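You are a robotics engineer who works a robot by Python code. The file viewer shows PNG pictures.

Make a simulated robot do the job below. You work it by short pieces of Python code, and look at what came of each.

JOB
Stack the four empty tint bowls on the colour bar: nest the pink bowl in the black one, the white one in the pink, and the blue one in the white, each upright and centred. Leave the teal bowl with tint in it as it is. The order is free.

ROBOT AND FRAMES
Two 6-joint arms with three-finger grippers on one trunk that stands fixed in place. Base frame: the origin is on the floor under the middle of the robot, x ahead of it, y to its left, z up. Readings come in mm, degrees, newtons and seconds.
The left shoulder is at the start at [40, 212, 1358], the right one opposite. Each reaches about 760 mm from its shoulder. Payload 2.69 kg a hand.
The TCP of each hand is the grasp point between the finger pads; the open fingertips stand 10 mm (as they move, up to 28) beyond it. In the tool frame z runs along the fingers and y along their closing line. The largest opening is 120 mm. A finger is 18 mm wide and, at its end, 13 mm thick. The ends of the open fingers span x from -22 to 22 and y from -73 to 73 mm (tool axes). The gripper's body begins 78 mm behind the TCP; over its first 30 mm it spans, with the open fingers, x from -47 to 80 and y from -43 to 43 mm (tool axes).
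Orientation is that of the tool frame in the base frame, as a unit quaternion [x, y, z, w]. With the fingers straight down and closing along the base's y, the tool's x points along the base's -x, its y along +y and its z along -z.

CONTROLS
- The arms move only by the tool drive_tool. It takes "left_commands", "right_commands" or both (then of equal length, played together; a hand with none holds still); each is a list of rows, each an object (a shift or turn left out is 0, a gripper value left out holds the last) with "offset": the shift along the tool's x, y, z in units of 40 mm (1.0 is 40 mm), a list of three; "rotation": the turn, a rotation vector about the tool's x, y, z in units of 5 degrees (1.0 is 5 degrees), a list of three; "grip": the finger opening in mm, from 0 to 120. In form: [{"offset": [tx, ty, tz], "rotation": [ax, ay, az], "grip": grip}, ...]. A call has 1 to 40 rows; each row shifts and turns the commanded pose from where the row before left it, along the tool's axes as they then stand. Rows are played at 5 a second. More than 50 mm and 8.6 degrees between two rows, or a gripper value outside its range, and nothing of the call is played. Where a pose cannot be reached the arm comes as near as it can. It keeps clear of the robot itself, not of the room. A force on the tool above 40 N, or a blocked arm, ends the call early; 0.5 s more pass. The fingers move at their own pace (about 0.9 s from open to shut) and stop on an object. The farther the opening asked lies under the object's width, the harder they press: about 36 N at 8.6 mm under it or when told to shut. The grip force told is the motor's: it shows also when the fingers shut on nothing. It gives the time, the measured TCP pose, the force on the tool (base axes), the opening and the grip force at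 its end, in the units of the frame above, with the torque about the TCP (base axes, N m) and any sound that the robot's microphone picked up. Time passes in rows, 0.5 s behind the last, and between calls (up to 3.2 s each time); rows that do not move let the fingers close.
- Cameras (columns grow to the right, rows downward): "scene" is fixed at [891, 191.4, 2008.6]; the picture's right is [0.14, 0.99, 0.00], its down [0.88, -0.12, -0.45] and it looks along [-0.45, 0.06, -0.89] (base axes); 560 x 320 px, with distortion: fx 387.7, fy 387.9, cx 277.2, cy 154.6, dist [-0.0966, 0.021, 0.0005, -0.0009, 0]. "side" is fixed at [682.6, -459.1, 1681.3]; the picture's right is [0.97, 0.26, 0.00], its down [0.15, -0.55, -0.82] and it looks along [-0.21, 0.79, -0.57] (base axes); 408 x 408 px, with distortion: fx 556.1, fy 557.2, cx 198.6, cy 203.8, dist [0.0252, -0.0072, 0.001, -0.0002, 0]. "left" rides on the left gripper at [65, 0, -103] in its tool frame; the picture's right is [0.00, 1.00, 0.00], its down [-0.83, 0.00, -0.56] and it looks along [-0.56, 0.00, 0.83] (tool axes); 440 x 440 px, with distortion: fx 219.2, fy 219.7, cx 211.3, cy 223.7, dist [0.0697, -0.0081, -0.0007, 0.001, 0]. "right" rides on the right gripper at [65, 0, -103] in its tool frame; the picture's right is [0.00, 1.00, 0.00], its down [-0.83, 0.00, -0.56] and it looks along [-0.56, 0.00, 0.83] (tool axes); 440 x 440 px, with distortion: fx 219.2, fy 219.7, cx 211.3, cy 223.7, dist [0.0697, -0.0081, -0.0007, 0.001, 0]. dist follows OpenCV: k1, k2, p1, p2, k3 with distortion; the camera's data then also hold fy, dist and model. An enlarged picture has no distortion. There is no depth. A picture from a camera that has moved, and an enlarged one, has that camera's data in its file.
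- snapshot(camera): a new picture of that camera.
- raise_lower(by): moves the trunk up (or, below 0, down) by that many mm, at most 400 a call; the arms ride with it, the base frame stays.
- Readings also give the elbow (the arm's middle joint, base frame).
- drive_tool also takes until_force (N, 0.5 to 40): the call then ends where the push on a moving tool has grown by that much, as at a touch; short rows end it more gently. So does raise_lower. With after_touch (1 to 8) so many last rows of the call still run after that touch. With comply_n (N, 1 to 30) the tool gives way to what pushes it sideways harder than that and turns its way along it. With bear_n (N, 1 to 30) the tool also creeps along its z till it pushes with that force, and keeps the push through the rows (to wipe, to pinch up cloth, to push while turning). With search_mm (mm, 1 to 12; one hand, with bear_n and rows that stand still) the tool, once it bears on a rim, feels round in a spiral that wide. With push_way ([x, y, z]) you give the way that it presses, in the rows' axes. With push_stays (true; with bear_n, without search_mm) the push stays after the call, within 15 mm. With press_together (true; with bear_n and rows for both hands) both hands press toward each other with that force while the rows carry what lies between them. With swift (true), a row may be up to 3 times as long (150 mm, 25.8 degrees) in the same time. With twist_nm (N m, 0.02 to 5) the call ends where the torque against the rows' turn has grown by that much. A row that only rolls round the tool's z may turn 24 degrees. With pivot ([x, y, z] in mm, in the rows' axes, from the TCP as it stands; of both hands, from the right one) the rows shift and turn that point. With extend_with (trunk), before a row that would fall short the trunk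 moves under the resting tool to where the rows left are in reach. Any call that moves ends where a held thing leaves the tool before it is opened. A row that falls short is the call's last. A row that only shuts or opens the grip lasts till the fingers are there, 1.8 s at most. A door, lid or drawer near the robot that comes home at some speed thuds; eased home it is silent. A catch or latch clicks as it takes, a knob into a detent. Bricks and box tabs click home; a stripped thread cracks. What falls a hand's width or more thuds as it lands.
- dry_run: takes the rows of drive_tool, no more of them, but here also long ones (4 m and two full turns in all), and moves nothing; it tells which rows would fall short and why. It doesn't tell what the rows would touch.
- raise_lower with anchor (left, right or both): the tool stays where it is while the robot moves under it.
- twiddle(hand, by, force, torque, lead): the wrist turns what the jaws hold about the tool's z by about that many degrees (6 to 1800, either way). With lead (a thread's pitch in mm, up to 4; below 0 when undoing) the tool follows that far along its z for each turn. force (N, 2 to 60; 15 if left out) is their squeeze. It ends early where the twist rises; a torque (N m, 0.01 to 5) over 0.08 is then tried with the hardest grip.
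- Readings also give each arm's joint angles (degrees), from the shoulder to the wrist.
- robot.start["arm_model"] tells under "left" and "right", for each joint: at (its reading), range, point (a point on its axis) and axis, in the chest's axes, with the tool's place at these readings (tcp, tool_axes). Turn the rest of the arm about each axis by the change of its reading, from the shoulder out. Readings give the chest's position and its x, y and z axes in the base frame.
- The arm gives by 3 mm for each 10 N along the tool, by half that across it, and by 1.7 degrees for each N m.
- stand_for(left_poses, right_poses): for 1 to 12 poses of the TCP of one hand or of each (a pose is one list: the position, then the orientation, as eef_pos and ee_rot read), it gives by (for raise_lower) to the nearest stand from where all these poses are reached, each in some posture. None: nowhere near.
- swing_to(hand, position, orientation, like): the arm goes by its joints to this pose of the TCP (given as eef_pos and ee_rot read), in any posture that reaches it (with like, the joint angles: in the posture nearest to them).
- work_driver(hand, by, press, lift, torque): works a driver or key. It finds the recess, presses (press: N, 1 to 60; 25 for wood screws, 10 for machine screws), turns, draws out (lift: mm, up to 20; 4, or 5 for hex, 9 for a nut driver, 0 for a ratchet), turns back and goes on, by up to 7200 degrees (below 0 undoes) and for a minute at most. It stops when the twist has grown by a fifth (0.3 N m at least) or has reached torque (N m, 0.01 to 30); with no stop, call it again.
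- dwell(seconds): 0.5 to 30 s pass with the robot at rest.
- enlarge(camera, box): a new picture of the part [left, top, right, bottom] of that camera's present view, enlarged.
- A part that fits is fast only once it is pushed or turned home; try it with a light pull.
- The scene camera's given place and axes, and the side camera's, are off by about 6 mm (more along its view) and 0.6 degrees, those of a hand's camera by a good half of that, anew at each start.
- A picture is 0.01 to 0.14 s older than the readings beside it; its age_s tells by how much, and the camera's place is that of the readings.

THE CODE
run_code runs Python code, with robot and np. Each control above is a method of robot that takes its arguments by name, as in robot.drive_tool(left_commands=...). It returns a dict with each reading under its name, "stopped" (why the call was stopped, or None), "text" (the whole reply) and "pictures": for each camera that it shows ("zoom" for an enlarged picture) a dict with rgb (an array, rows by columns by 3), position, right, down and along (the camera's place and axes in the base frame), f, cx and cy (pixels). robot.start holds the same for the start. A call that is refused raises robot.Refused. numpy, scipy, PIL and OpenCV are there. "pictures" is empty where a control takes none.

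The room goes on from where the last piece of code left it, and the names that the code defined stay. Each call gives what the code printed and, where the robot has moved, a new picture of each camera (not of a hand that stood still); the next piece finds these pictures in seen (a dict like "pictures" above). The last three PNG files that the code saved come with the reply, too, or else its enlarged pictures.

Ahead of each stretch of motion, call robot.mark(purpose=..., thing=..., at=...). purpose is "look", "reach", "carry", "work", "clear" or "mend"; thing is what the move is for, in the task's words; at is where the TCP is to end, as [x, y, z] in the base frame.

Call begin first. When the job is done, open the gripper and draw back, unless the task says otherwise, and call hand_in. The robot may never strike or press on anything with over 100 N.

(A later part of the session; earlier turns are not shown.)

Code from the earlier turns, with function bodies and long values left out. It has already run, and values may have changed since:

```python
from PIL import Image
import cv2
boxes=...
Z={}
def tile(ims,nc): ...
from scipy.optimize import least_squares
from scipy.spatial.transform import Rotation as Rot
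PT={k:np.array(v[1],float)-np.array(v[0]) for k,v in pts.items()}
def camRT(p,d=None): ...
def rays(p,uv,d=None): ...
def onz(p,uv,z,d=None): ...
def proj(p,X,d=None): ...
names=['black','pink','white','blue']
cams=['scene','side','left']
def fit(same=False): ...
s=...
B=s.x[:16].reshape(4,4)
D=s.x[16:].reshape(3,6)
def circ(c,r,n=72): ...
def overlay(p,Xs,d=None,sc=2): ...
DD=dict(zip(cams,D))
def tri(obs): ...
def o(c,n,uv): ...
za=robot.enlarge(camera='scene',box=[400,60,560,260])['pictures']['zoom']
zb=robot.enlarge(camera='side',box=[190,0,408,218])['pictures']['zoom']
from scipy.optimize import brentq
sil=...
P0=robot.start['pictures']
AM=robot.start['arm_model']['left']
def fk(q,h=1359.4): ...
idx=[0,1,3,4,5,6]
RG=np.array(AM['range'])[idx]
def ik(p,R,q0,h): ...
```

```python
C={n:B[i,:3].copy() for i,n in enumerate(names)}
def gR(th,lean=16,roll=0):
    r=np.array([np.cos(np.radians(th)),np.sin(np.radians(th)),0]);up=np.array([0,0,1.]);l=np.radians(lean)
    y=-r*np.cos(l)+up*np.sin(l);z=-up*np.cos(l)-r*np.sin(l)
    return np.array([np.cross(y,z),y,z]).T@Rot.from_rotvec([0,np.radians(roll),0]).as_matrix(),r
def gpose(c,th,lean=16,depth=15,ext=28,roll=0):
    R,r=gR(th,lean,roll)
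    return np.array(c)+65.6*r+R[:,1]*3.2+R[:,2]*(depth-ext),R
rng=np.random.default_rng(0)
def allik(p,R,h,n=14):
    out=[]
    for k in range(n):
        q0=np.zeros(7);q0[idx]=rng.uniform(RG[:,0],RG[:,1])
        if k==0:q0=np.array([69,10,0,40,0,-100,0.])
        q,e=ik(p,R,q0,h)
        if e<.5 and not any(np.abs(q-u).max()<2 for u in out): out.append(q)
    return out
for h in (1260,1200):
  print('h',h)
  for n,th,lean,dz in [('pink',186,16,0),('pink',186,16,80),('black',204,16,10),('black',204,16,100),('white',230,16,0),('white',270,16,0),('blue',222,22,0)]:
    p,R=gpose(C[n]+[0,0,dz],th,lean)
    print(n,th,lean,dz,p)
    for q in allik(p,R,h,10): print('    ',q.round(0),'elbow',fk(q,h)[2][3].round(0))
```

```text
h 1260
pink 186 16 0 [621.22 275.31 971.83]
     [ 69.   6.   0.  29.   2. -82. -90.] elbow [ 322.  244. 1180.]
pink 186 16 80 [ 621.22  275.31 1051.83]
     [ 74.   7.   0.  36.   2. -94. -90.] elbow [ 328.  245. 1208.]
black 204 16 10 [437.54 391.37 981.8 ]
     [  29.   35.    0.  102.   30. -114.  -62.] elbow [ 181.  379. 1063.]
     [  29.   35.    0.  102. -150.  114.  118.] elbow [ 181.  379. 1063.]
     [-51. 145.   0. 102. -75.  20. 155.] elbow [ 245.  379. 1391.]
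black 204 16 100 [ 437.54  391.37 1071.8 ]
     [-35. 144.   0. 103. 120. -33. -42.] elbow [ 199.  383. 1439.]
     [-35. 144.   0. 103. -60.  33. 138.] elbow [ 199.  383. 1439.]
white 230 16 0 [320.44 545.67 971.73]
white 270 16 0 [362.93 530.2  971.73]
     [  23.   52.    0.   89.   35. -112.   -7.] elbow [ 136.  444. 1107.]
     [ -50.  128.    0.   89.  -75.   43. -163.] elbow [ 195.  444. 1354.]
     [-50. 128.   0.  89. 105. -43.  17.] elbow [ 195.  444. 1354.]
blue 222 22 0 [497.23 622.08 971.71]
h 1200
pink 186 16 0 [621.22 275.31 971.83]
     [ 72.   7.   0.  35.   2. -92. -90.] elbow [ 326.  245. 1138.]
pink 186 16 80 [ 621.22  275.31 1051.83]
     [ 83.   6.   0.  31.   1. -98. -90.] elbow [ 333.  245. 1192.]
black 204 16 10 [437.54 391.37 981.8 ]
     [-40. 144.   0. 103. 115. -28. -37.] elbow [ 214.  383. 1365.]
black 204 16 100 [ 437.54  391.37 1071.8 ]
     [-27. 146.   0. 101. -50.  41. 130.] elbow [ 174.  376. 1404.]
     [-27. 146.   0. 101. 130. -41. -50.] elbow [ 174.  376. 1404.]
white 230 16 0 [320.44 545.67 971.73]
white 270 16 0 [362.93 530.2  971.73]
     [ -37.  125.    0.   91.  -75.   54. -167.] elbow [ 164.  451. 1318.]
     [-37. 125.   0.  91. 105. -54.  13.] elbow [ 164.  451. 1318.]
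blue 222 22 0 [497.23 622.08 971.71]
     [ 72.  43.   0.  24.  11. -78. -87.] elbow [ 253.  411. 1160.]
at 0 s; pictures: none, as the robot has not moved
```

```python
qd=np.array([60,25,0,60,10,-100,-60.])
for h in (1240,1215):
  print('h',h)
  for n,ths,lean,dzs in [('black',(130,150,235,250,265),16,(10,100)),('white',(275,290,305),16,(0,100)),('blue',(222,),20,(0,)),('blue',(222,),21,(0,)),('blue',(222,),22,(0,60))]:
    for th in ths:
      for dz in dzs:
        p,R=gpose(C[n]+[0,0,dz],th,lean);q,e=ik(p,R,qd,h)
        print(n,th,lean,dz,q.round(0),round(e,1),'elbow',fk(q,h)[2][3].round(0))
```

```text
h 1240
black 130 16 10 [  46.   45.    0.   62.   48. -108. -156.] 0.0 elbow [ 210.  419. 1117.]
black 130 16 100 [  53.   49.    0.   68.   53. -115. -150.] 19.8 elbow [ 211.  433. 1147.]
black 150 16 10 [  35.   49.    0.   81.   55. -105. -124.] 0.0 elbow [ 173.  432. 1097.]
black 150 16 100 [  45.   52.    0.   84.   59. -115. -120.] 11.1 elbow [ 187.  443. 1133.]
black 235 16 10 [  35.   23.    0.   96.   11. -115.  -40.] 32.4 elbow [ 217.  328. 1036.]
black 235 16 100 [  36.   41.    0.  108.   40. -115.  -28.] 72.2 elbow [ 194.  403. 1078.]
black 250 16 10 [  43.   15.    0.   83.   -4. -115.  -32.] 32.7 elbow [ 254.  287. 1053.]
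black 250 16 100 [  79.   12.    0.   34.  -13. -115.  -36.] 70.0 elbow [ 326.  275. 1212.]
black 265 16 10 [  52.   11.    0.   67.  -11. -115.  -19.] 23.5 elbow [ 285.  270. 1087.]
black 265 16 100 [  80.   11.    0.   32.  -15. -115.  -20.] 49.6 elbow [ 329.  266. 1217.]
white 275 16 0 [  28.   52.    0.   88.   33. -115.   -5.] 3.9 elbow [ 149.  442. 1093.]
white 275 16 100 [  77.   39.    0.   32.   -6. -115.  -35.] 71.4 elbow [ 268.  397. 1218.]
white 290 16 0 [  36.   46.    0.   76.   23. -115.    1.] 12.7 elbow [ 184.  422. 1093.]
white 290 16 100 [  79.   37.    0.   30.  -10. -115.  -19.] 51.1 elbow [ 275.  389. 1222.]
white 305 16 0 [  49.   40.    0.   58.   10. -115.    7.] 4.7 elbow [ 229.  400. 1114.]
white 305 16 100 [  79.   36.    0.   29.  -11. -115.   -5.] 29.0 elbow [ 277.  386. 1224.]
blue 222 20 0 [ 74.  42.   0.  12.  10. -69. -89.] 5.5 elbow [ 258.  407. 1206.]
blue 222 21 0 [ 74.  42.   0.  12.  10. -68. -89.] 3.0 elbow [ 258.  407. 1205.]
blue 222 22 0 [ 74.  42.   0.  12.  10. -68. -89.] 0.4 elbow [ 258.  407. 1205.]
blue 222 22 60 [ 74.  43.   0.  25.  10. -81. -87.] 0.0 elbow [ 254.  411. 1209.]
h 1215
black 130 16 10 [  50.   45.    0.   63.   48. -112. -155.] 0.0 elbow [ 215.  420. 1103.]
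black 130 16 100 [  53.   51.    0.   71.   57. -115. -147.] 30.1 elbow [ 204.  440. 1127.]
black 150 16 10 [  38.   49.    0.   81.   55. -109. -123.] 0.0 elbow [ 180.  434. 1082.]
black 150 16 100 [  46.   54.    0.   86.   62. -115. -118.] 20.2 elbow [ 183.  450. 1117.]
black 235 16 10 [  35.   27.    0.   99.   18. -115.  -38.] 45.5 elbow [ 213.  346. 1018.]
black 235 16 100 [  87.   15.    0.   24.  -10. -115.  -53.] 87.2 elbow [ 324.  289. 1230.]
black 250 16 10 [  47.   15.    0.   81.   -6. -115.  -33.] 46.6 elbow [ 265.  286. 1040.]
black 250 16 100 [  87.   12.    0.   24.  -14. -115.  -36.] 70.4 elbow [ 328.  274. 1228.]
black 265 16 10 [  58.   11.    0.   60.  -12. -115.  -20.] 34.8 elbow [ 300.  268. 1088.]
black 265 16 100 [  87.   10.    0.   24.  -16. -115.  -21.] 49.9 elbow [ 330.  265. 1226.]
white 275 16 0 [  27.   56.    0.   91.   39. -115.   -2.] 12.9 elbow [ 140.  455. 1082.]
white 275 16 100 [  87.   38.    0.   23.  -12. -115.  -37.] 71.4 elbow [ 271.  393. 1230.]
white 290 16 0 [  35.   50.    0.   80.   29. -115.    3.] 25.2 elbow [ 172.  436. 1077.]
white 290 16 100 [  86.   36.    0.   23.  -14. -115.  -21.] 51.2 elbow [ 277.  386. 1228.]
white 305 16 0 [  56.   39.    0.   51.    5. -115.    3.] 15.4 elbow [ 245.  397. 1112.]
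white 305 16 100 [  86.   36.    0.   24.  -15. -115.   -6.] 29.0 elbow [ 279.  384. 1226.]
blue 222 20 0 [ 77.  42.   0.  12.   8. -72. -89.] 3.9 elbow [ 259.  408. 1195.]
blue 222 21 0 [ 77.  42.   0.  12.   8. -71. -89.] 1.3 elbow [ 259.  408. 1194.]
blue 222 22 0 [ 71.  43.   0.  22.  12. -75. -87.] 0.0 elbow [ 254.  410. 1172.]
blue 222 22 60 [ 78.  43.   0.  24.   7. -83. -88.] 0.0 elbow [ 256.  411. 1199.]
at 0 s; pictures: none, as the robot has not moved
```

```python
from scipy.spatial.transform import Slerp
def rows_between(poses,grips=None):
    rows=[]
    for i in range(1,len(poses)):
        (p0,R0),(p1,R1)=poses[i-1],poses[i]
        r={'offset':(R0.T@(p1-p0)/40).tolist(),'rotation':(np.degrees(Rot.from_matrix(R0.T@R1).as_rotvec())/5).tolist()}
        if grips is not None and grips[i-1] is not None: r['grip']=float(grips[i-1])
        rows.append(r)
    return rows
def pose_of(r): return np.array(r['left_eef_pos'],float),Rot.from_quat(r['left_ee_rot']).as_matrix()
p0,R0=pose_of(robot.start)
p1,R1=gpose(C['pink']+[0,0,145],186,16)
q1,e=ik(p1,R1,qd,1359.4);print(p1,q1,e)
q0=np.array(AM['at'])
for t in np.linspace(0,1,11):
    p,R,P=fk(q0+(q1-q0)*t);print(round(t,1),p.round(0),R[:,2],'elbow',P[3].round(0),'wrist',P[5].round(0))
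sl=Slerp([0,1],Rot.from_matrix([R0,R1]))
poses=[(p0+(p1-p0)*t,sl(t).as_matrix()) for t in np.linspace(0,1,15)]
print(robot.dry_run(left_commands=rows_between(poses))['text'])
for h in (1365,):
  for n,ths,lean,dzs in [('black',(170,186,204,222,240,260),16,(10,110)),('white',(255,265,275,290),16,(0,100))]:
    for th in ths:
      for dz in dzs:
        p,R=gpose(C[n]+[0,0,dz],th,lean);q,e=ik(p,R,qd,h)
        print(n,th,lean,dz,q.round(0),round(e,1),'elbow',fk(q,h)[2][3].round(0))
```

```text
[ 621.22  275.31 1116.83] [ 70.95   6.5    0.    34.61   2.08 -89.68 -89.56] 1.9498366580553145e-13
0.0 [ 352.  432. 1206.] [ 0.  0. -1.] elbow [ 131.  442. 1519.] wrist [ 352.  432. 1426.]
0.1 [ 372.  496. 1221.] [ 0.19  0.04 -0.98] elbow [  93.  475. 1480.] wrist [ 330.  488. 1438.]
0.2 [ 381.  554. 1221.] [ 0.33  0.08 -0.94] elbow [  71.  496. 1429.] wrist [ 308.  537. 1428.]
0.3 [ 388.  599. 1202.] [ 0.42  0.12 -0.9 ] elbow [  67.  505. 1372.] wrist [ 295.  573. 1400.]
0.4 [ 400.  621. 1166.] [ 0.46  0.13 -0.88] elbow [  81.  500. 1316.] wrist [ 299.  592. 1360.]
0.5 [ 424.  618. 1123.] [ 0.46  0.12 -0.88] elbow [ 113.  482. 1269.] wrist [ 322.  592. 1316.]
0.6 [ 461.  586. 1083.] [ 0.44  0.08 -0.89] elbow [ 157.  453. 1237.] wrist [ 363.  568. 1280.]
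0.7 [ 507.  529. 1057.] [ 0.4   0.03 -0.91] elbow [ 207.  412. 1223.] wrist [ 418.  523. 1259.]
0.8 [ 555.  453. 1053.] [ 0.35 -0.01 -0.94] elbow [ 257.  362. 1229.] wrist [ 477.  455. 1259.]
0.9 [ 595.  365. 1074.] [ 0.3  -0.02 -0.95] elbow [ 298.  306. 1253.] wrist [ 528.  369. 1284.]
1.0 [ 621.  275. 1117.] [ 0.27  0.03 -0.96] elbow [ 325.  245. 1291.] wrist [ 561.  269. 1329.]
left hand would fall short: row 4, 5, 6, 7, 8, 9, 10, 11, 12, 13, 14 (row 4: joint 2 at its end (1 is at the shoulder); short by 7.0 mm and 2.0 degrees; another posture of the arm reaches the last pose; with extend_with the robot looks for a place from which the rows are in reach)
black 170 16 10 [  19.   40.    0.   82.   43.  -87. -105.] 0.0 elbow [ 138.  402. 1162.]
black 170 16 110 [  26.   47.    0.   92.   50. -102.  -97.] 0.0 elbow [ 152.  427. 1199.]
black 186 16 10 [ 17.  36.   0.  89.  35. -90. -85.] 0.0 elbow [ 136.  386. 1148.]
black 186 16 110 [  26.   43.    0.   99.   43. -106.  -78.] 0.0 elbow [ 158.  411. 1183.]
black 204 16 10 [ 19.  29.   0.  92.  23. -96. -67.] 0.0 elbow [ 150.  356. 1133.]
black 204 16 110 [  28.   35.    0.  101.   30. -113.  -63.] 0.0 elbow [ 179.  378. 1166.]
black 222 16 10 [  23.   22.    0.   89.   11. -100.  -51.] 0.0 elbow [ 173.  322. 1126.]
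black 222 16 110 [  31.   27.    0.  100.   18. -115.  -49.] 11.5 elbow [ 197.  346. 1155.]
black 240 16 10 [  29.   16.    0.   81.    1. -102.  -36.] 0.0 elbow [ 202.  291. 1133.]
black 240 16 110 [  36.   19.    0.   91.    4. -115.  -38.] 19.2 elbow [ 226.  306. 1157.]
black 260 16 10 [  38.   11.    0.   67.   -6. -101.  -18.] 0.0 elbow [ 240.  270. 1156.]
black 260 16 110 [  46.   12.    0.   75.   -8. -115.  -22.] 13.7 elbow [ 265.  275. 1185.]
white 255 16 0 [  8.  50.   0.  85.  35. -89. -19.] 0.0 elbow [  92.  437. 1183.]
white 255 16 100 [  11.   62.    0.   96.   47. -101.  -13.] 0.0 elbow [  94.  472. 1237.]
white 265 16 0 [ 14.  46.   0.  80.  29. -94. -13.] 0.0 elbow [ 117.  422. 1173.]
white 265 16 100 [  19.   55.    0.   91.   39. -108.   -9.] 0.0 elbow [ 122.  452. 1216.]
white 275 16 0 [ 20.  42.   0.  74.  23. -96.  -8.] 0.0 elbow [ 142.  408. 1171.]
white 275 16 100 [  26.   49.    0.   85.   31. -113.   -6.] 0.0 elbow [ 149.  435. 1206.]
white 290 16 0 [ 31.  38.   0.  61.  16. -97.   1.] 0.0 elbow [ 182.  391. 1180.]
white 290 16 100 [  36.   43.    0.   74.   20. -115.    1.] 0.0 elbow [ 187.  413. 1209.]
at 0 s; pictures: scene, side
```

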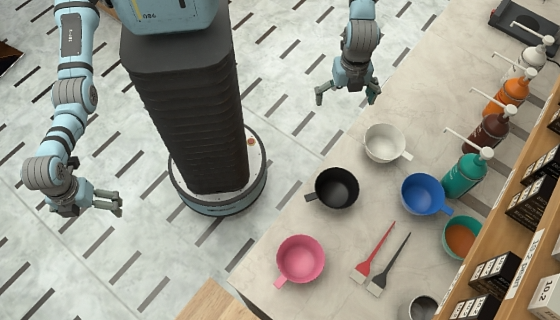

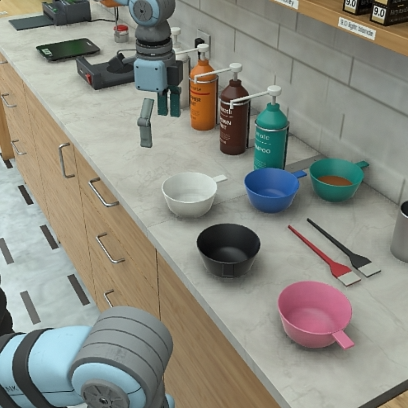

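```python
pw=np.array([445,378,1090.]);Rw,_=gR(198,18)
qw,e=ik(pw,Rw,qd,1359.4);print(qw,e)
for t in np.linspace(0,1,11):
    p,R,P=fk(q0+(qw-q0)*t);print(round(t,1),p.round(0),R[:,2],'elbow',P[3].round(0),'wrist',P[5].round(0))
def P7(p,R): return [*map(float,p),*map(float,Rot.from_matrix(R).as_quat())]
print(robot.stand_for(left_poses=[P7(*gpose(C['pink'],186,16))])['text'])
for l in (16,18,20,22): print(l,robot.stand_for(left_poses=[P7(*gpose(C['blue'],222,l))])['text'])
for h in (1359,1320,1300,1280):
    for dz in (0,40,80,110):
        q,e=ik(*gpose(C['pink']+[0,0,dz],186,16),qd,h);print(h,dz,q.round(0),round(e,1))
```

```text
[  29.53   33.43    0.    103.7    30.03 -114.32  -67.05] 4.698018208481754e-13
0.0 [ 352.  432. 1206.] [ 0.  0. -1.] elbow [ 131.  442. 1519.] wrist [ 352.  432. 1426.]
0.1 [ 339.  457. 1195.] [ 0.02  0.   -1.  ] elbow [ 105.  469. 1488.] wrist [ 334.  456. 1415.]
0.2 [ 330.  476. 1179.] [ 0.05  0.01 -1.  ] elbow [  86.  489. 1449.] wrist [ 320.  473. 1399.]
0.3 [ 327.  488. 1160.] [ 0.07  0.02 -1.  ] elbow [  73.  501. 1406.] wrist [ 311.  483. 1379.]
0.4 [ 331.  494. 1139.] [ 0.11  0.04 -0.99] elbow [  68.  505. 1361.] wrist [ 308.  485. 1358.]
0.5 [ 341.  492. 1119.] [ 0.14  0.05 -0.99] elbow [  71.  501. 1315.] wrist [ 310.  480. 1337.]
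0.6 [ 356.  482. 1101.] [ 0.17  0.07 -0.98] elbow [  83.  490. 1272.] wrist [ 318.  468. 1318.]
0.7 [ 376.  466. 1089.] [ 0.21  0.08 -0.97] elbow [ 101.  470. 1233.] wrist [ 330.  449. 1303.]
0.8 [ 399.  443. 1082.] [ 0.24  0.09 -0.97] elbow [ 126.  444. 1200.] wrist [ 346.  423. 1295.]
0.9 [ 422.  413. 1082.] [ 0.27  0.09 -0.96] elbow [ 154.  411. 1176.] wrist [ 363.  392. 1293.]
1.0 [ 445.  378. 1090.] [ 0.29  0.1  -0.95] elbow [ 185.  373. 1160.] wrist [ 380.  357. 1300.]
by: None
16 by: None
18 by: None
20 by: None
22 by: None
1359 0 [ 65.   6.   0.  12.   3. -59. -90.] 13.0
1359 40 [ 70.   6.   0.  12.   2. -65. -90.] 4.4
1359 80 [ 69.   6.   0.  23.   2. -76. -90.] 0.0
1359 110 [ 69.   6.   0.  31.   2. -84. -90.] 0.0
1320 0 [ 70.   6.   0.  12.   2. -65. -90.] 4.6
1320 40 [ 69.   6.   0.  23.   2. -76. -90.] 0.0
1320 80 [ 69.   6.   0.  32.   2. -86. -90.] 0.0
1320 110 [ 71.   7.   0.  35.   2. -90. -90.] 0.0
1300 0 [ 72.   6.   0.  12.   2. -68. -90.] 1.1
1300 40 [ 69.   6.   0.  29.   2. -82. -90.] 0.0
1300 80 [ 71.   6.   0.  34.   2. -89. -90.] 0.0
1300 110 [ 73.   7.   0.  36.   2. -93. -90.] 0.0
1280 0 [ 69.   6.   0.  23.   2. -76. -90.] 0.0
1280 40 [ 69.   6.   0.  32.   2. -86. -90.] 0.0
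1280 80 [ 72.   7.   0.  35.   2. -92. -90.] 0.0
1280 110 [ 75.   7.   0.  35.   2. -95. -90.] 0.0
at 0 s; pictures: scene, side
```

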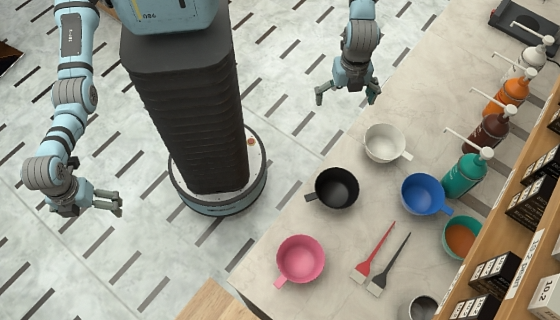

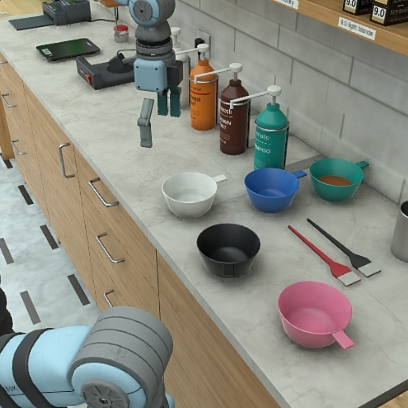

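```python
S=np.array([40.1,211.8])
for n,th0 in (('pink',186),('blue',222)):
    for l,ro,dth in [(17,0,0),(18,0,0),(20,0,0),(22,0,0),(24,0,0),(26,0,0),(28,0,0),(32,0,0),(16,20,32),(16,30,44),(16,40,52),(20,15,22),(22,15,22),(22,20,28)]:
        p,R=gpose(C[n],th0+dth,l,roll=-ro);w=p-220.4*R[:,2]
        print(n,l,ro,'wrist dist',np.linalg.norm(w[:2]-S).round(1),w[2].round(),robot.stand_for(left_poses=[P7(p,R)])['text'])
```

```text
pink 17 0 wrist dist 519.9 1183.0 by: None
pink 18 0 wrist dist 516.0 1181.0 by: None
pink 20 0 wrist dist 508.3 1179.0 by: None
pink 22 0 wrist dist 500.6 1176.0 by: -200.0
pink 24 0 wrist dist 493.1 1173.0 by: -200.0
pink 26 0 wrist dist 485.7 1170.0 by: -200.0
pink 28 0 wrist dist 478.3 1166.0 by: -200.0
pink 32 0 wrist dist 464.1 1158.0 by: -200.0
pink 16 20 wrist dist 504.1 1170.0 by: -200.0
pink 16 30 wrist dist 484.6 1154.0 by: -200.0
pink 16 40 wrist dist 463.7 1131.0 by: -200.0
pink 20 15 wrist dist 498.6 1171.0 by: -200.0
pink 22 15 wrist dist 491.7 1169.0 by: -200.0
pink 22 20 wrist dist 485.4 1163.0 by: -200.0
blue 17 0 wrist dist 551.0 1183.0 by: None
blue 18 0 wrist dist 547.1 1181.0 by: None
blue 20 0 wrist dist 539.3 1179.0 by: None
blue 22 0 wrist dist 531.7 1176.0 by: None
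blue 24 0 wrist dist 524.1 1173.0 by: None
blue 26 0 wrist dist 516.7 1170.0 by: None
blue 28 0 wrist dist 509.4 1166.0 by: None
blue 32 0 wrist dist 495.2 1158.0 by: -200.0
blue 16 20 wrist dist 535.2 1170.0 by: None
blue 16 30 wrist dist 515.6 1154.0 by: None
blue 16 40 wrist dist 494.7 1131.0 by: -200.0
blue 20 15 wrist dist 529.6 1171.0 by: None
blue 22 15 wrist dist 522.7 1169.0 by: None
blue 22 20 wrist dist 516.4 1163.0 by: None
at 0 s; pictures: scene, side
```

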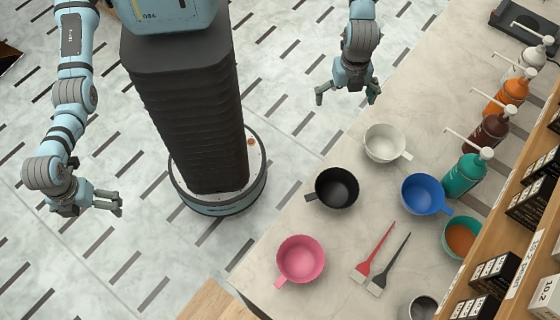

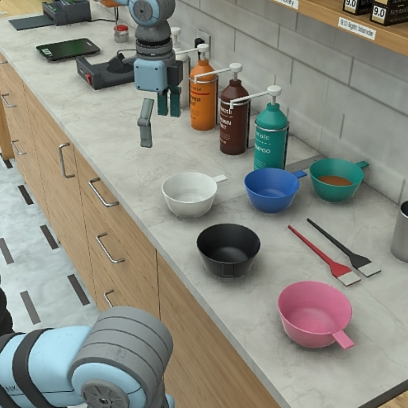

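```python
print(robot.dry_run(right_commands=[{'offset':[-2/40,0,0]}]*25)['text'])
print(robot.dry_run(right_commands=[{'offset':[0,0,10/40]}]*30)['text'])
```

```text
right hand would fall short: row 13, 17, 19, 21, 23, 25 (row 13: the arm is stretched; short by 3.0 mm and 0.0 degrees; no clear posture reaches the last pose from here; it does with the tool turned by [21.0, -21.0, 0.0] degrees about the base axes; with extend_with the robot looks for a place from which the rows are in reach)
right hand would fall short: row 17, 19, 20, 21, 22, 23, 24, 25, 26, 27, 28, 29, 30 (row 17: the arm is stretched; short by 11.0 mm and 0.0 degrees; the last pose is in reach with the trunk moved by -150.0 mm; with extend_with the robot looks for a place from which the rows are in reach)
at 0 s; pictures: scene, side
```

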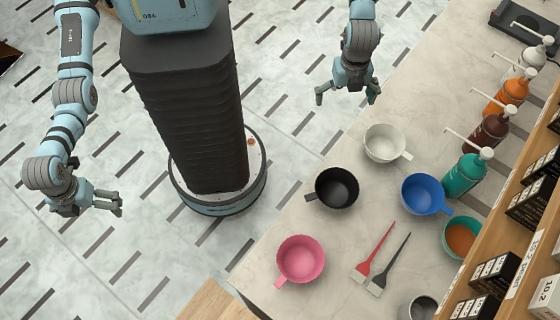

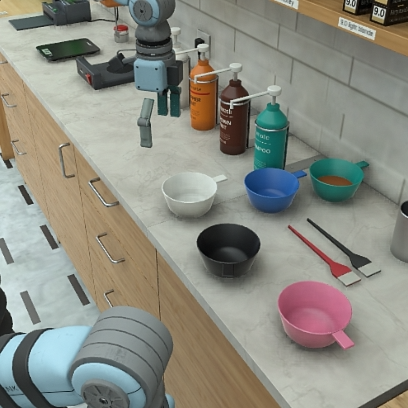

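```python
pw=np.array([475,368,1085.]);Rw,_=gR(194,18)
qw,e=ik(pw,Rw,qd,1359.4);print(qw,e)
robot.mark(purpose='reach',thing='pink bowl',at=gpose(C['pink'],186,16)[0].round(0).tolist())
r=robot.swing_to(hand='left',position=pw.tolist(),orientation=Rot.from_matrix(Rw).as_quat().tolist(),like=qw.tolist())
print(r['text'])
```

```text
[  34.26   28.12    0.     95.84   24.49 -112.06  -75.42] 7.037357249795144e-13
clock: 2.9
left_eef_pos: [474.2, 368.6, 1083.4]
left_ee_rot: [0.607, 0.78, 0.121, 0.094]
left_force: [0.5, -0.4, 0.5]
left_torque: [-0.04, 0.02, 0.0]
left_gripper_width: 120.1
left_grasp_force: 0.0
left_joint angles: [34.6, 28.1, 0.0, 95.8, 24.4, -112.6, -75.3]
left_elbow: [210.9, 351.8, 1162.1]
right_eef_pos: [552.9, -211.7, 1136.2]
right_ee_rot: [-0.001, 1.0, 0.0, 0.001]
right_force: [-0.6, -0.2, 0.2]
right_torque: [0.04, -0.01, -0.01]
right_gripper_width: 120.3
right_grasp_force: 0.1
right_joint angles: [69.4, -0.1, 0.0, 45.7, -0.1, -115.1, 0.0]
right_elbow: [324.2, -212.1, 1279.4]
trunk travel left (down, up): [-485.0, 12.0]
chest position: [0.4, -0.1, 1359.0]
chest axes: [[1.0, 0.0, -0.0002], [0.0, 1.0, -0.0001], [0.0002, 0.0001, 1.0]]
at 3 s; pictures: scene, left, side
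```

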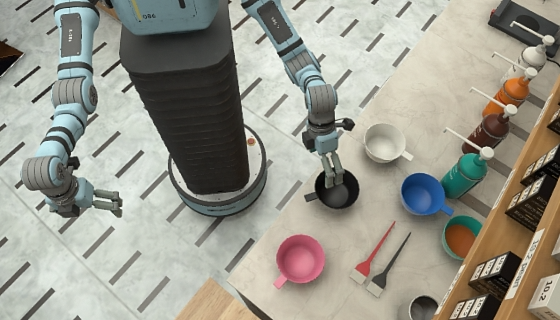

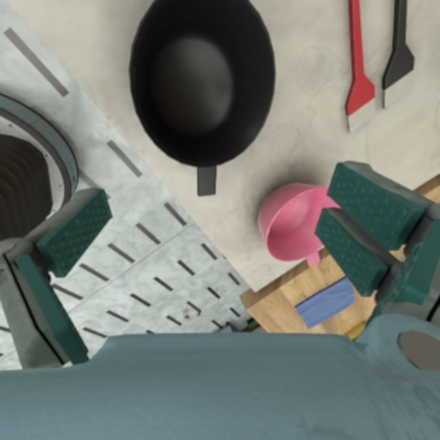

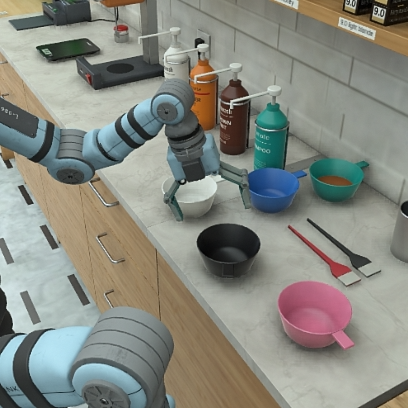

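```python
Z2={}
Z2['w_black']=robot.enlarge(camera='left',box=[100,0,310,210])['pictures']['zoom']
Z2['w_side']=robot.enlarge(camera='side',box=[150,120,270,240])['pictures']['zoom']
Z2['w_scene']=robot.enlarge(camera='scene',box=[260,115,400,195])['pictures']['zoom']
rw=r
from scipy.interpolate import PchipInterpolator
def path(r,wps,grip=None,step=28,rstep=6.5,nmin=3,grip_from=0):
    p0,R0=pose_of(r)
    Ps=np.array([p0]+[w[0] for w in wps]);Rs=[R0]+[w[1] for w in wps]
    rv=np.array([Rot.from_matrix(R@R0.T).as_rotvec() for R in Rs])
    seg=[max(np.linalg.norm(Ps[i+1]-Ps[i])/step,np.degrees(np.linalg.norm(rv[i+1]-rv[i]))/rstep,1e-3) for i in range(len(wps))]
    s=np.r_[0,np.cumsum(seg)]
    fp=PchipInterpolator(s,Ps);fr=PchipInterpolator(s,rv)
    n=max(nmin,int(np.ceil(s[-1]+1.5)))
    while True:
        w=np.minimum(1,np.minimum(np.arange(n)+1,n-np.arange(n))/2.5);u=np.r_[0,np.cumsum(w)]/w.sum()*s[-1]
        poses=[(fp(t),Rot.from_rotvec(fr(t)).as_matrix()@R0) for t in u]
        rows=rows_between(poses,[grip if i>=grip_from else None for i in range(n)])
        if max(np.linalg.norm(x['rotation']) for x in rows)*5<8.4 and max(np.linalg.norm(x['offset']) for x in rows)*40<48: break
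        n+=1
    return rows,poses
def brief(r):
    print(r['stopped'],'|',*[f"{k}={r[k]}" for k in ('clock','left_eef_pos','left_force','left_torque','left_gripper_width','left_grasp_force','left_joint angles','chest position') if k in r])
    for l in r['text'].splitlines():
        if 'sound' in l.lower() or 'short' in l.lower(): print(l)
tgt=gpose(C['pink']+[0,0,125],186,16.5)
rows,poses=path(r,[tgt],grip=30)
d=robot.dry_run(left_commands=rows)['text'];print(len(rows),d,tgt[0])
if 'short' not in d or 'no row' in d.lower():
    r=robot.drive_tool(left_commands=rows);brief(r)
    if r['stopped'] is None:
        r=robot.raise_lower(by=-90);brief(r)
```

```text
8 every row is in reach [ 621.11  275.3  1096.83]
None | clock=5.0 left_eef_pos=[622.4, 274.1, 1100.6] left_force=[0.3, 0.1, 1.0] left_torque=[0.01, 0.01, 0.0] left_gripper_width=29.9 left_grasp_force=0.2 left_joint angles=[68.8, 6.3, 0.0, 35.7, 2.3, -87.8, -89.3] chest position=[0.4, -0.4, 1359.0]
None | clock=6.7 left_eef_pos=[623.8, 274.3, 1009.9] left_force=[-0.4, -0.4, -0.4] left_torque=[-0.03, 0.0, 0.01] left_gripper_width=29.9 left_grasp_force=0.0 left_joint angles=[68.6, 6.4, 0.0, 36.3, 2.4, -87.9, -89.3] chest position=[0.5, 0.4, 1267.1]
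at 7 s; pictures: scene, right, left, side, 060_zoom.png, 061_zoom.png, 062_zoom.png
```

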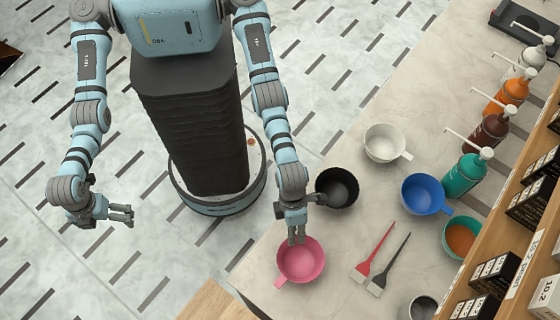

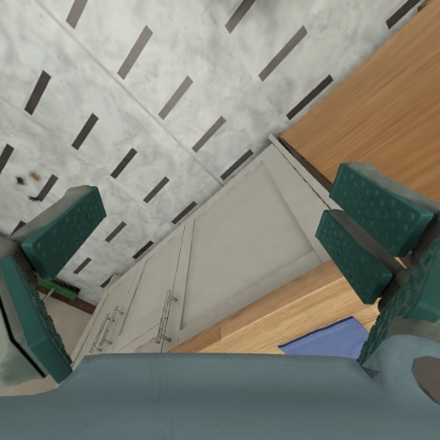

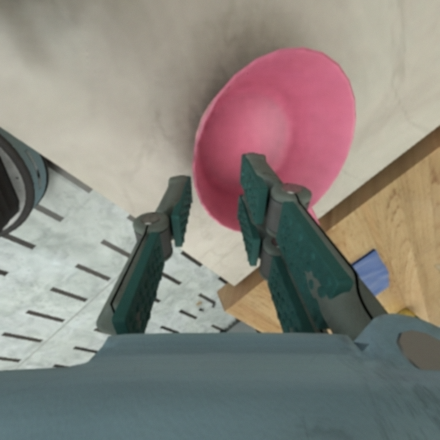

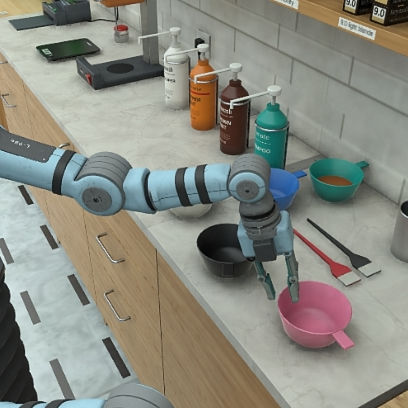

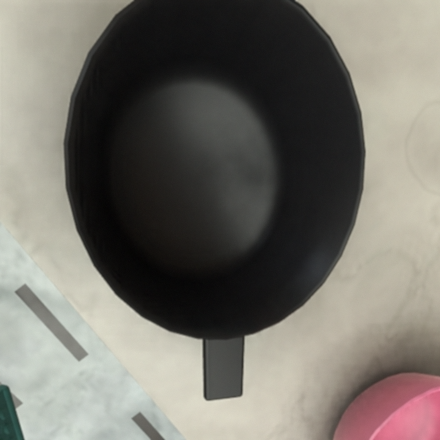

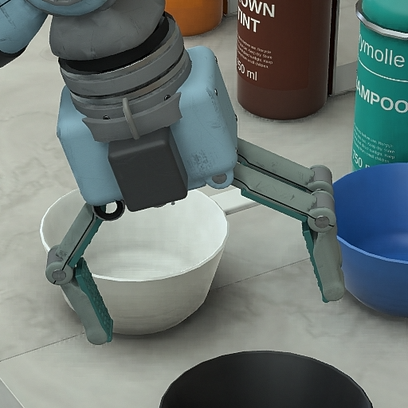

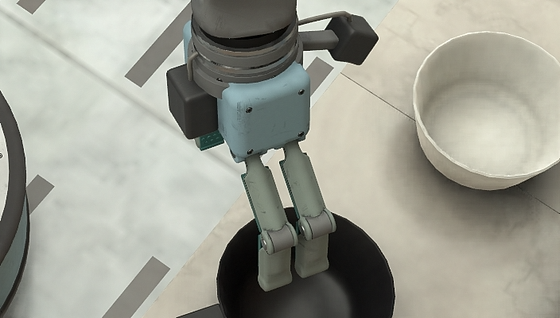

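```python
rp=r
Z2['p_left']=robot.enlarge(camera='left',box=[150,35,370,255])['pictures']['zoom']
Z2['p_side']=robot.enlarge(camera='side',box=[245,245,325,325])['pictures']['zoom']
Z2['p_scene']=robot.enlarge(camera='scene',box=[250,215,346,269])['pictures']['zoom']
pc,Rc=pose_of(r)
def tips(p,R,w,ext):
    L=[(x,-w/2,ext) for x in (-9,9)]+[(x,w/2,ext) for x in (-22,-4,4,22)]
    return np.array(L)@R.T+p
for c in ('left','side','scene'):
    Image.fromarray(overlay(Z2['p_'+c],[circ(C['pink'],65.8),tips(pc,Rc,30,28),pc[None]],DD[c],sc=2)).save(f'p_{c}.png')
print(Z2['p_left']['position'],Rc.T@(Z2['p_left']['position']-pc))
```

```text
[ 586.   336.4 1110.4] [  65.28   -0.48 -105.47]
at 7 s; pictures: p_left.png, p_side.png, p_scene.png
```

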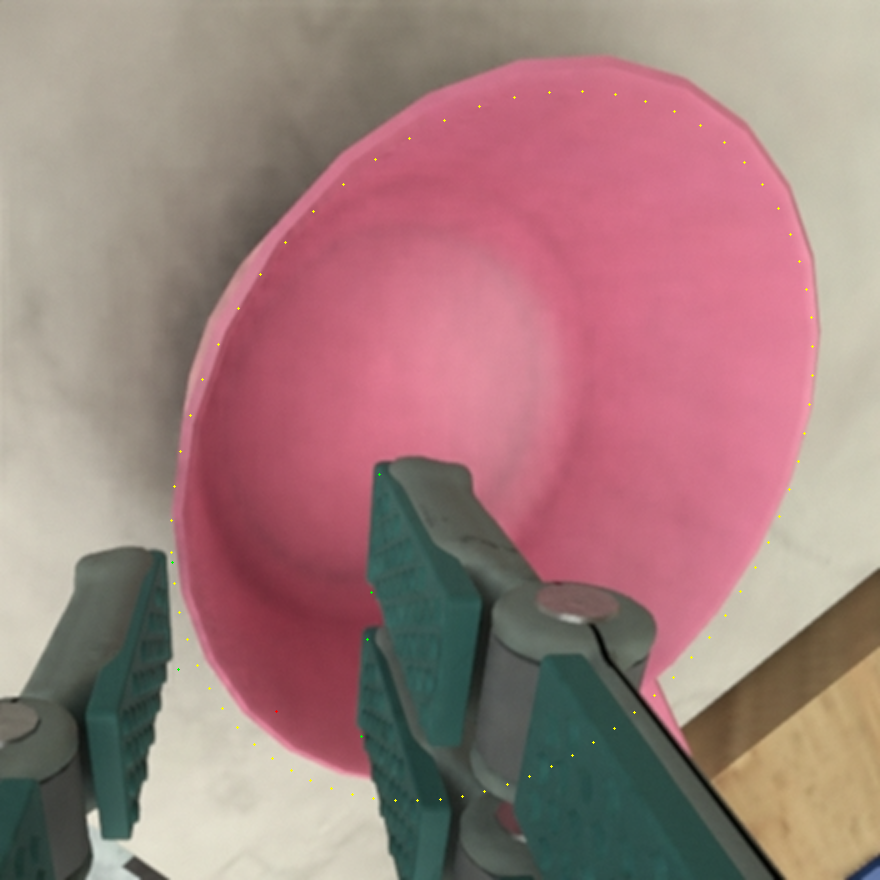

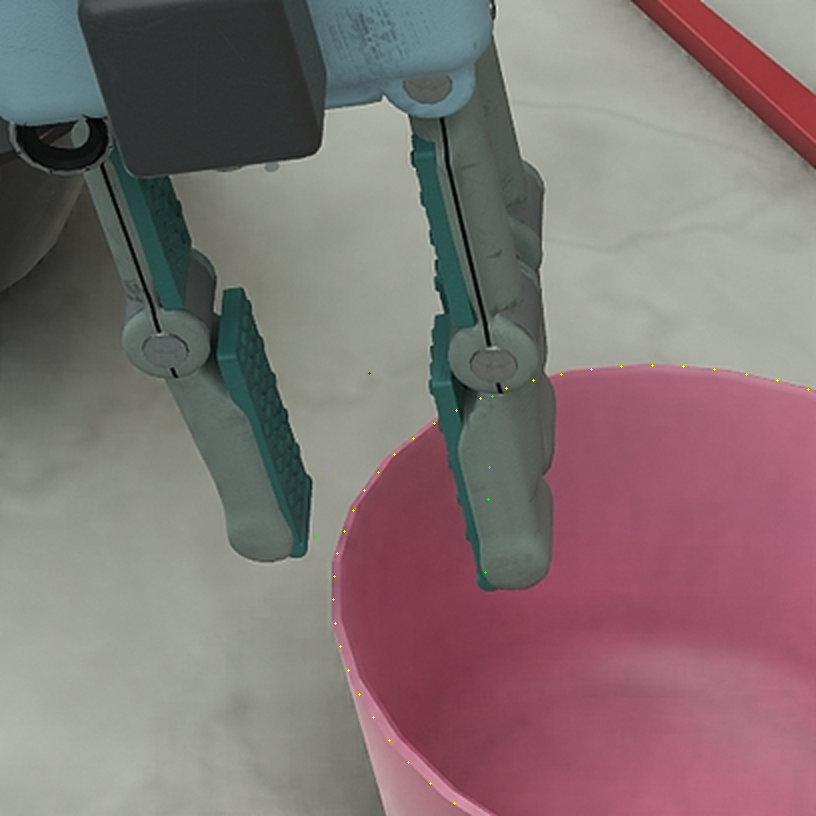

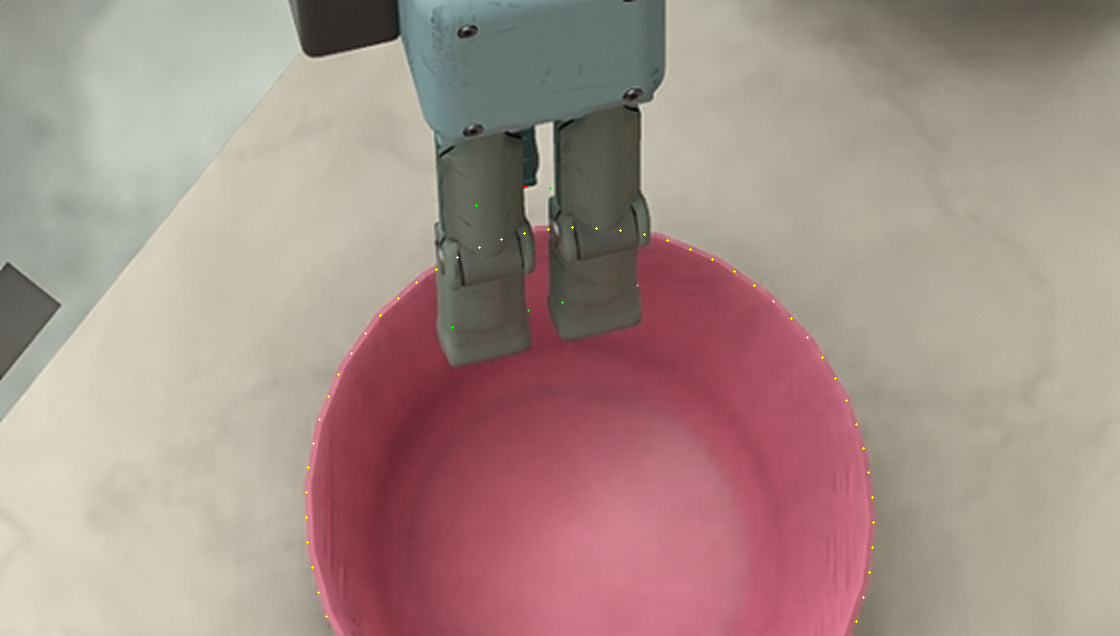

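```python
OBS=[(c,n,Z[c,n],uv) for (c,n),uv in PT.items()]
OBS.append(('left','pink',Z2['p_left'],np.array([(520,60),(608,56),(688,78),(748,124),(790,187),(813,258),(820,332),(812,410),(790,490),(760,555),(725,610),(425,97),(342,155),(175,515),(180,595),(205,660),(245,715),(290,749),(340,772)])/2-.25))
OBS.append(('left','black',Z2['w_black'],np.array([(107,22),(88,56),(72,97),(64,143),(66,190),(76,234),(96,276),(126,308),(163,331),(250,334),(291,314),(325,283),(349,243),(362,199),(366,151),(361,108),(348,66),(326,30)],float)))
FT=[('side',(-22,15),(480,590)),('side',(-9,-15),(307,556)),('side',(9,-15),(312,480)),('left',(22,15),(375,463)),('left',(9,-15),(166,551)),('scene',(-22,27),(449,366)),('scene',(22,27),(641,325))]
TP=[[('scene','white',(86,110)),('side','white',(13,341))],
[('scene','pink',(152,265)),('side','pink',(323,350)),('left','pink',(110.5,300))],
[('scene','pink',(179,292)),('side','pink',(366,329)),('left','pink',(136,316))],
[('scene','black',(134,187)),('side','black',(181,309)),('left','black',(47,249)),('left','wb',(205,400))],
[('scene','black',(146,219)),('side','black',(228,309)),('left','black',(61,281)),('left','wb',(243,397))]]
Z['left','wb']=Z2['w_black']
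def pdist(p,uv,d,X):
    t,v=rays(p,uv,d);v=v[0]/np.linalg.norm(v[0]);return np.cross(X-t,v)
def res(x,verbose=False):
    xy=x[:8].reshape(4,2);zr,rr,ext=x[8:11];Dm=dict(zip(cams,x[11:29].reshape(3,6)));out=[]
    for c,n,p,uv in OBS:
        e=np.hypot(*(onz(p,uv,zr,Dm[c])[:,:2]-xy[names.index(n)]).T)-rr
        if verbose: print(c,n,e.mean().round(2),e.std().round(2))
        out+=list(e/1.0)
    for c,(a,b),uv in FT:
        e=pdist(Z2['p_'+c],np.array(uv)/2-.25,Dm[c],pc+Rc@[a,b,ext])
        if verbose: print(c,e)
        out+=list(e/1.0)
    for tp in TP:
        ob=[(Z[c,n],uv,Dm[c]) for c,n,uv in tp];X,_=tri(ob)
        for o_ in ob: out+=list(pdist(*o_,X)/1.0)
    for i,c in enumerate(cams): out+=list(Dm[c]/(np.array([3.5,3.5,6,.35,.35,.35])*(1 if i<2 else .55)))
    out.append((ext-28)/1.0)
    return np.array(out)
s2=least_squares(res,np.r_[B[:,:2].ravel(),958,65.8,28,D.ravel()])
res(s2.x,True);print(s2.cost,s2.x[:8].reshape(4,2),s2.x[8:11],s2.x[11:].reshape(3,6),sep='\n')
```

```text
scene black -0.26 0.84
scene pink 0.14 0.48
scene white -0.19 1.22
scene blue 0.65 1.07
side black -0.08 0.43
side pink 0.12 0.44
side white -0.12 0.78
side blue 0.13 0.49
left black -0.5 0.39
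left pink -0.06 0.77
left white 0.12 0.72
left pink 0.01 0.39
left black 0.01 0.57
side [-0.04 -0.62 -0.63]
side [-0.44 -0.32 -0.29]
side [ 0.23 -0.18 -0.21]
left [-0.58 -0.52 -0.15]
left [-0.41 -0.17 -0.03]
scene [-0.58  0.85  0.18]
scene [ 0.43  0.23 -0.08]
60.870448357352046
[[500.02 420.68]
 [688.04 284.72]
 [365.29 598.52]
 [549.31 669.24]]
[960.65  65.65  27.74]
[[ 2.9  -1.08 -1.39 -0.27 -0.22 -0.66]
 [-2.58 -4.57  5.25 -0.16 -0.37  0.03]
 [-1.79  2.81  7.98  0.1  -0.11  0.27]]
at 7 s; pictures: none, as the robot has not moved
```

```python
ZR=s2.x[8];C={n:np.r_[s2.x[2*i:2*i+2],ZR] for i,n in enumerate(names)};DD=dict(zip(cams,s2.x[11:].reshape(3,6)))
g=gpose(C['pink'],186,16.3,depth=15,ext=27.3);print(g[0])
rows,_=path(r,[g],step=14)
rows+=[{'grip':30},{'grip':0}]
print(robot.dry_run(left_commands=rows)['text'])
robot.mark(purpose='reach',thing='pink bowl',at=g[0].round(0).tolist())
r=robot.drive_tool(left_commands=rows);brief(r)
rg=r
a=robot.enlarge(camera='side',box=[255,255,365,365])['pictures']['zoom']
b=robot.enlarge(camera='left',box=[150,35,420,305])['pictures']['zoom']
Image.fromarray(overlay(a,[circ(C['pink'],65.65)],DD['side'])).save('a.png')
Image.fromarray(overlay(b,[circ(C['pink'],65.65)],DD['left'])).save('b.png')
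```

```text
[622.42 277.82 973.35]
every row is in reach
None | clock=8.9 left_eef_pos=[620.4, 278.1, 973.3] left_force=[-0.1, -0.4, 1.6] left_torque=[-0.08, -0.05, 0.0] left_gripper_width=8.6 left_grasp_force=35.9 left_joint angles=[67.8, 6.5, 0.0, 29.2, 2.1, -80.7, -89.8] chest position=[0.7, 0.4, 1267.4]
at 9 s; pictures: scene, left, side, a.png, b.png
```

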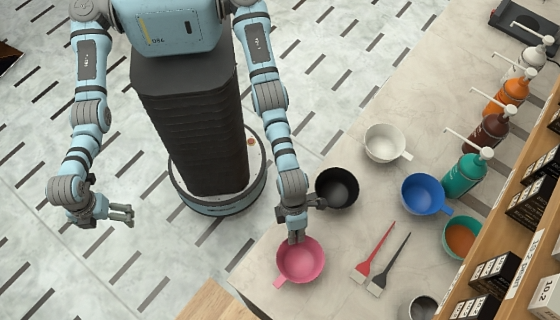

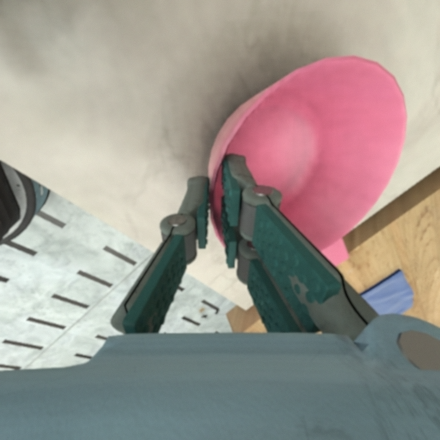

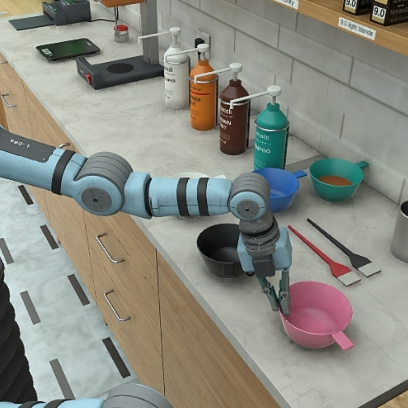

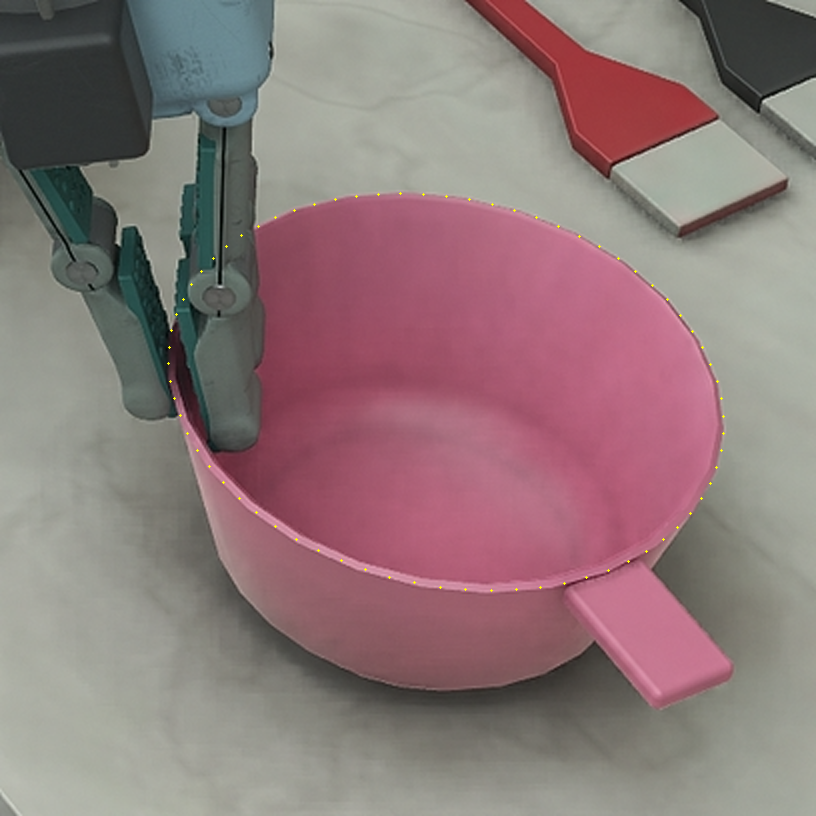

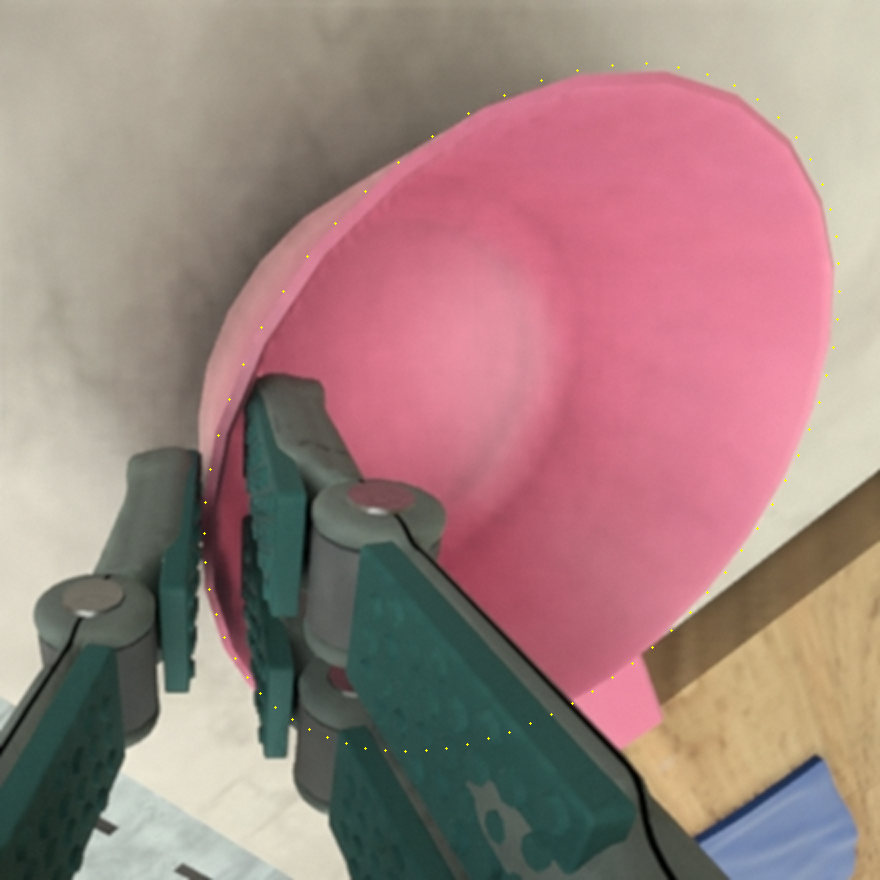

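```python
robot.mark(purpose='carry',thing='pink bowl',at=gpose(C['black']+[0,0,16],186,16.3,15,27.3)[0].round(0).tolist())
r=robot.raise_lower(by=97);brief(r)
pg,Rg=pose_of(rg)
cb=Rg.T@(C['pink']-pg);nb=Rg.T@np.array([0,0,1.])
def circ3(c,n,rad=65.65,k=72):
    n=n/np.linalg.norm(n);u=np.cross([0,1,0],n);u/=np.linalg.norm(u);v=np.cross(n,u);a=np.linspace(0,2*np.pi,k,endpoint=False)
    return c+rad*(np.outer(np.cos(a),u)+np.outer(np.sin(a),v))
def zoom_on(cam,X,pad=10):
    p=robot.snapshot(camera=cam)['pictures'][cam];uv=proj(p,X,DD[cam]);H,W=p['rgb'].shape[:2]
    lo=uv.min(0)-pad;hi=uv.max(0)+pad
    return robot.enlarge(camera=cam,box=[int(max(0,lo[0])),int(max(0,lo[1])),int(min(W,hi[0])),int(min(H,hi[1]))])['pictures']['zoom']
def look(c,n,extra=[],below=60,cs=cams):
    V={}
    for cam in cs:
        X=np.vstack([circ3(c,n),circ3(c-[0,0,below],n,50)]+extra) if cam!='left' else circ3(c,n)
        V[cam]=zoom_on(cam,X)
        Image.fromarray(overlay(V[cam],[circ3(c,n)]+extra,DD[cam])).save(f'v_{cam}.png')
    return V
p,R=pose_of(r)
V=look(p+R@cb,R@nb)
```

```text
the held thing left the tool; the commanded pose is now the measured one | clock=10.2 left_eef_pos=[621.6, 277.8, 1031.0] left_force=[-1.4, -1.0, 1.4] left_torque=[0.01, -0.05, 0.0] left_gripper_width=0.0 left_grasp_force=29.2 left_joint angles=[68.0, 6.5, 0.0, 29.7, 2.0, -81.4, -89.8] chest position=[1.3, -0.3, 1320.8]
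at 10 s; pictures: scene, right, left, side, v_scene.png, v_side.png, v_left.png
```

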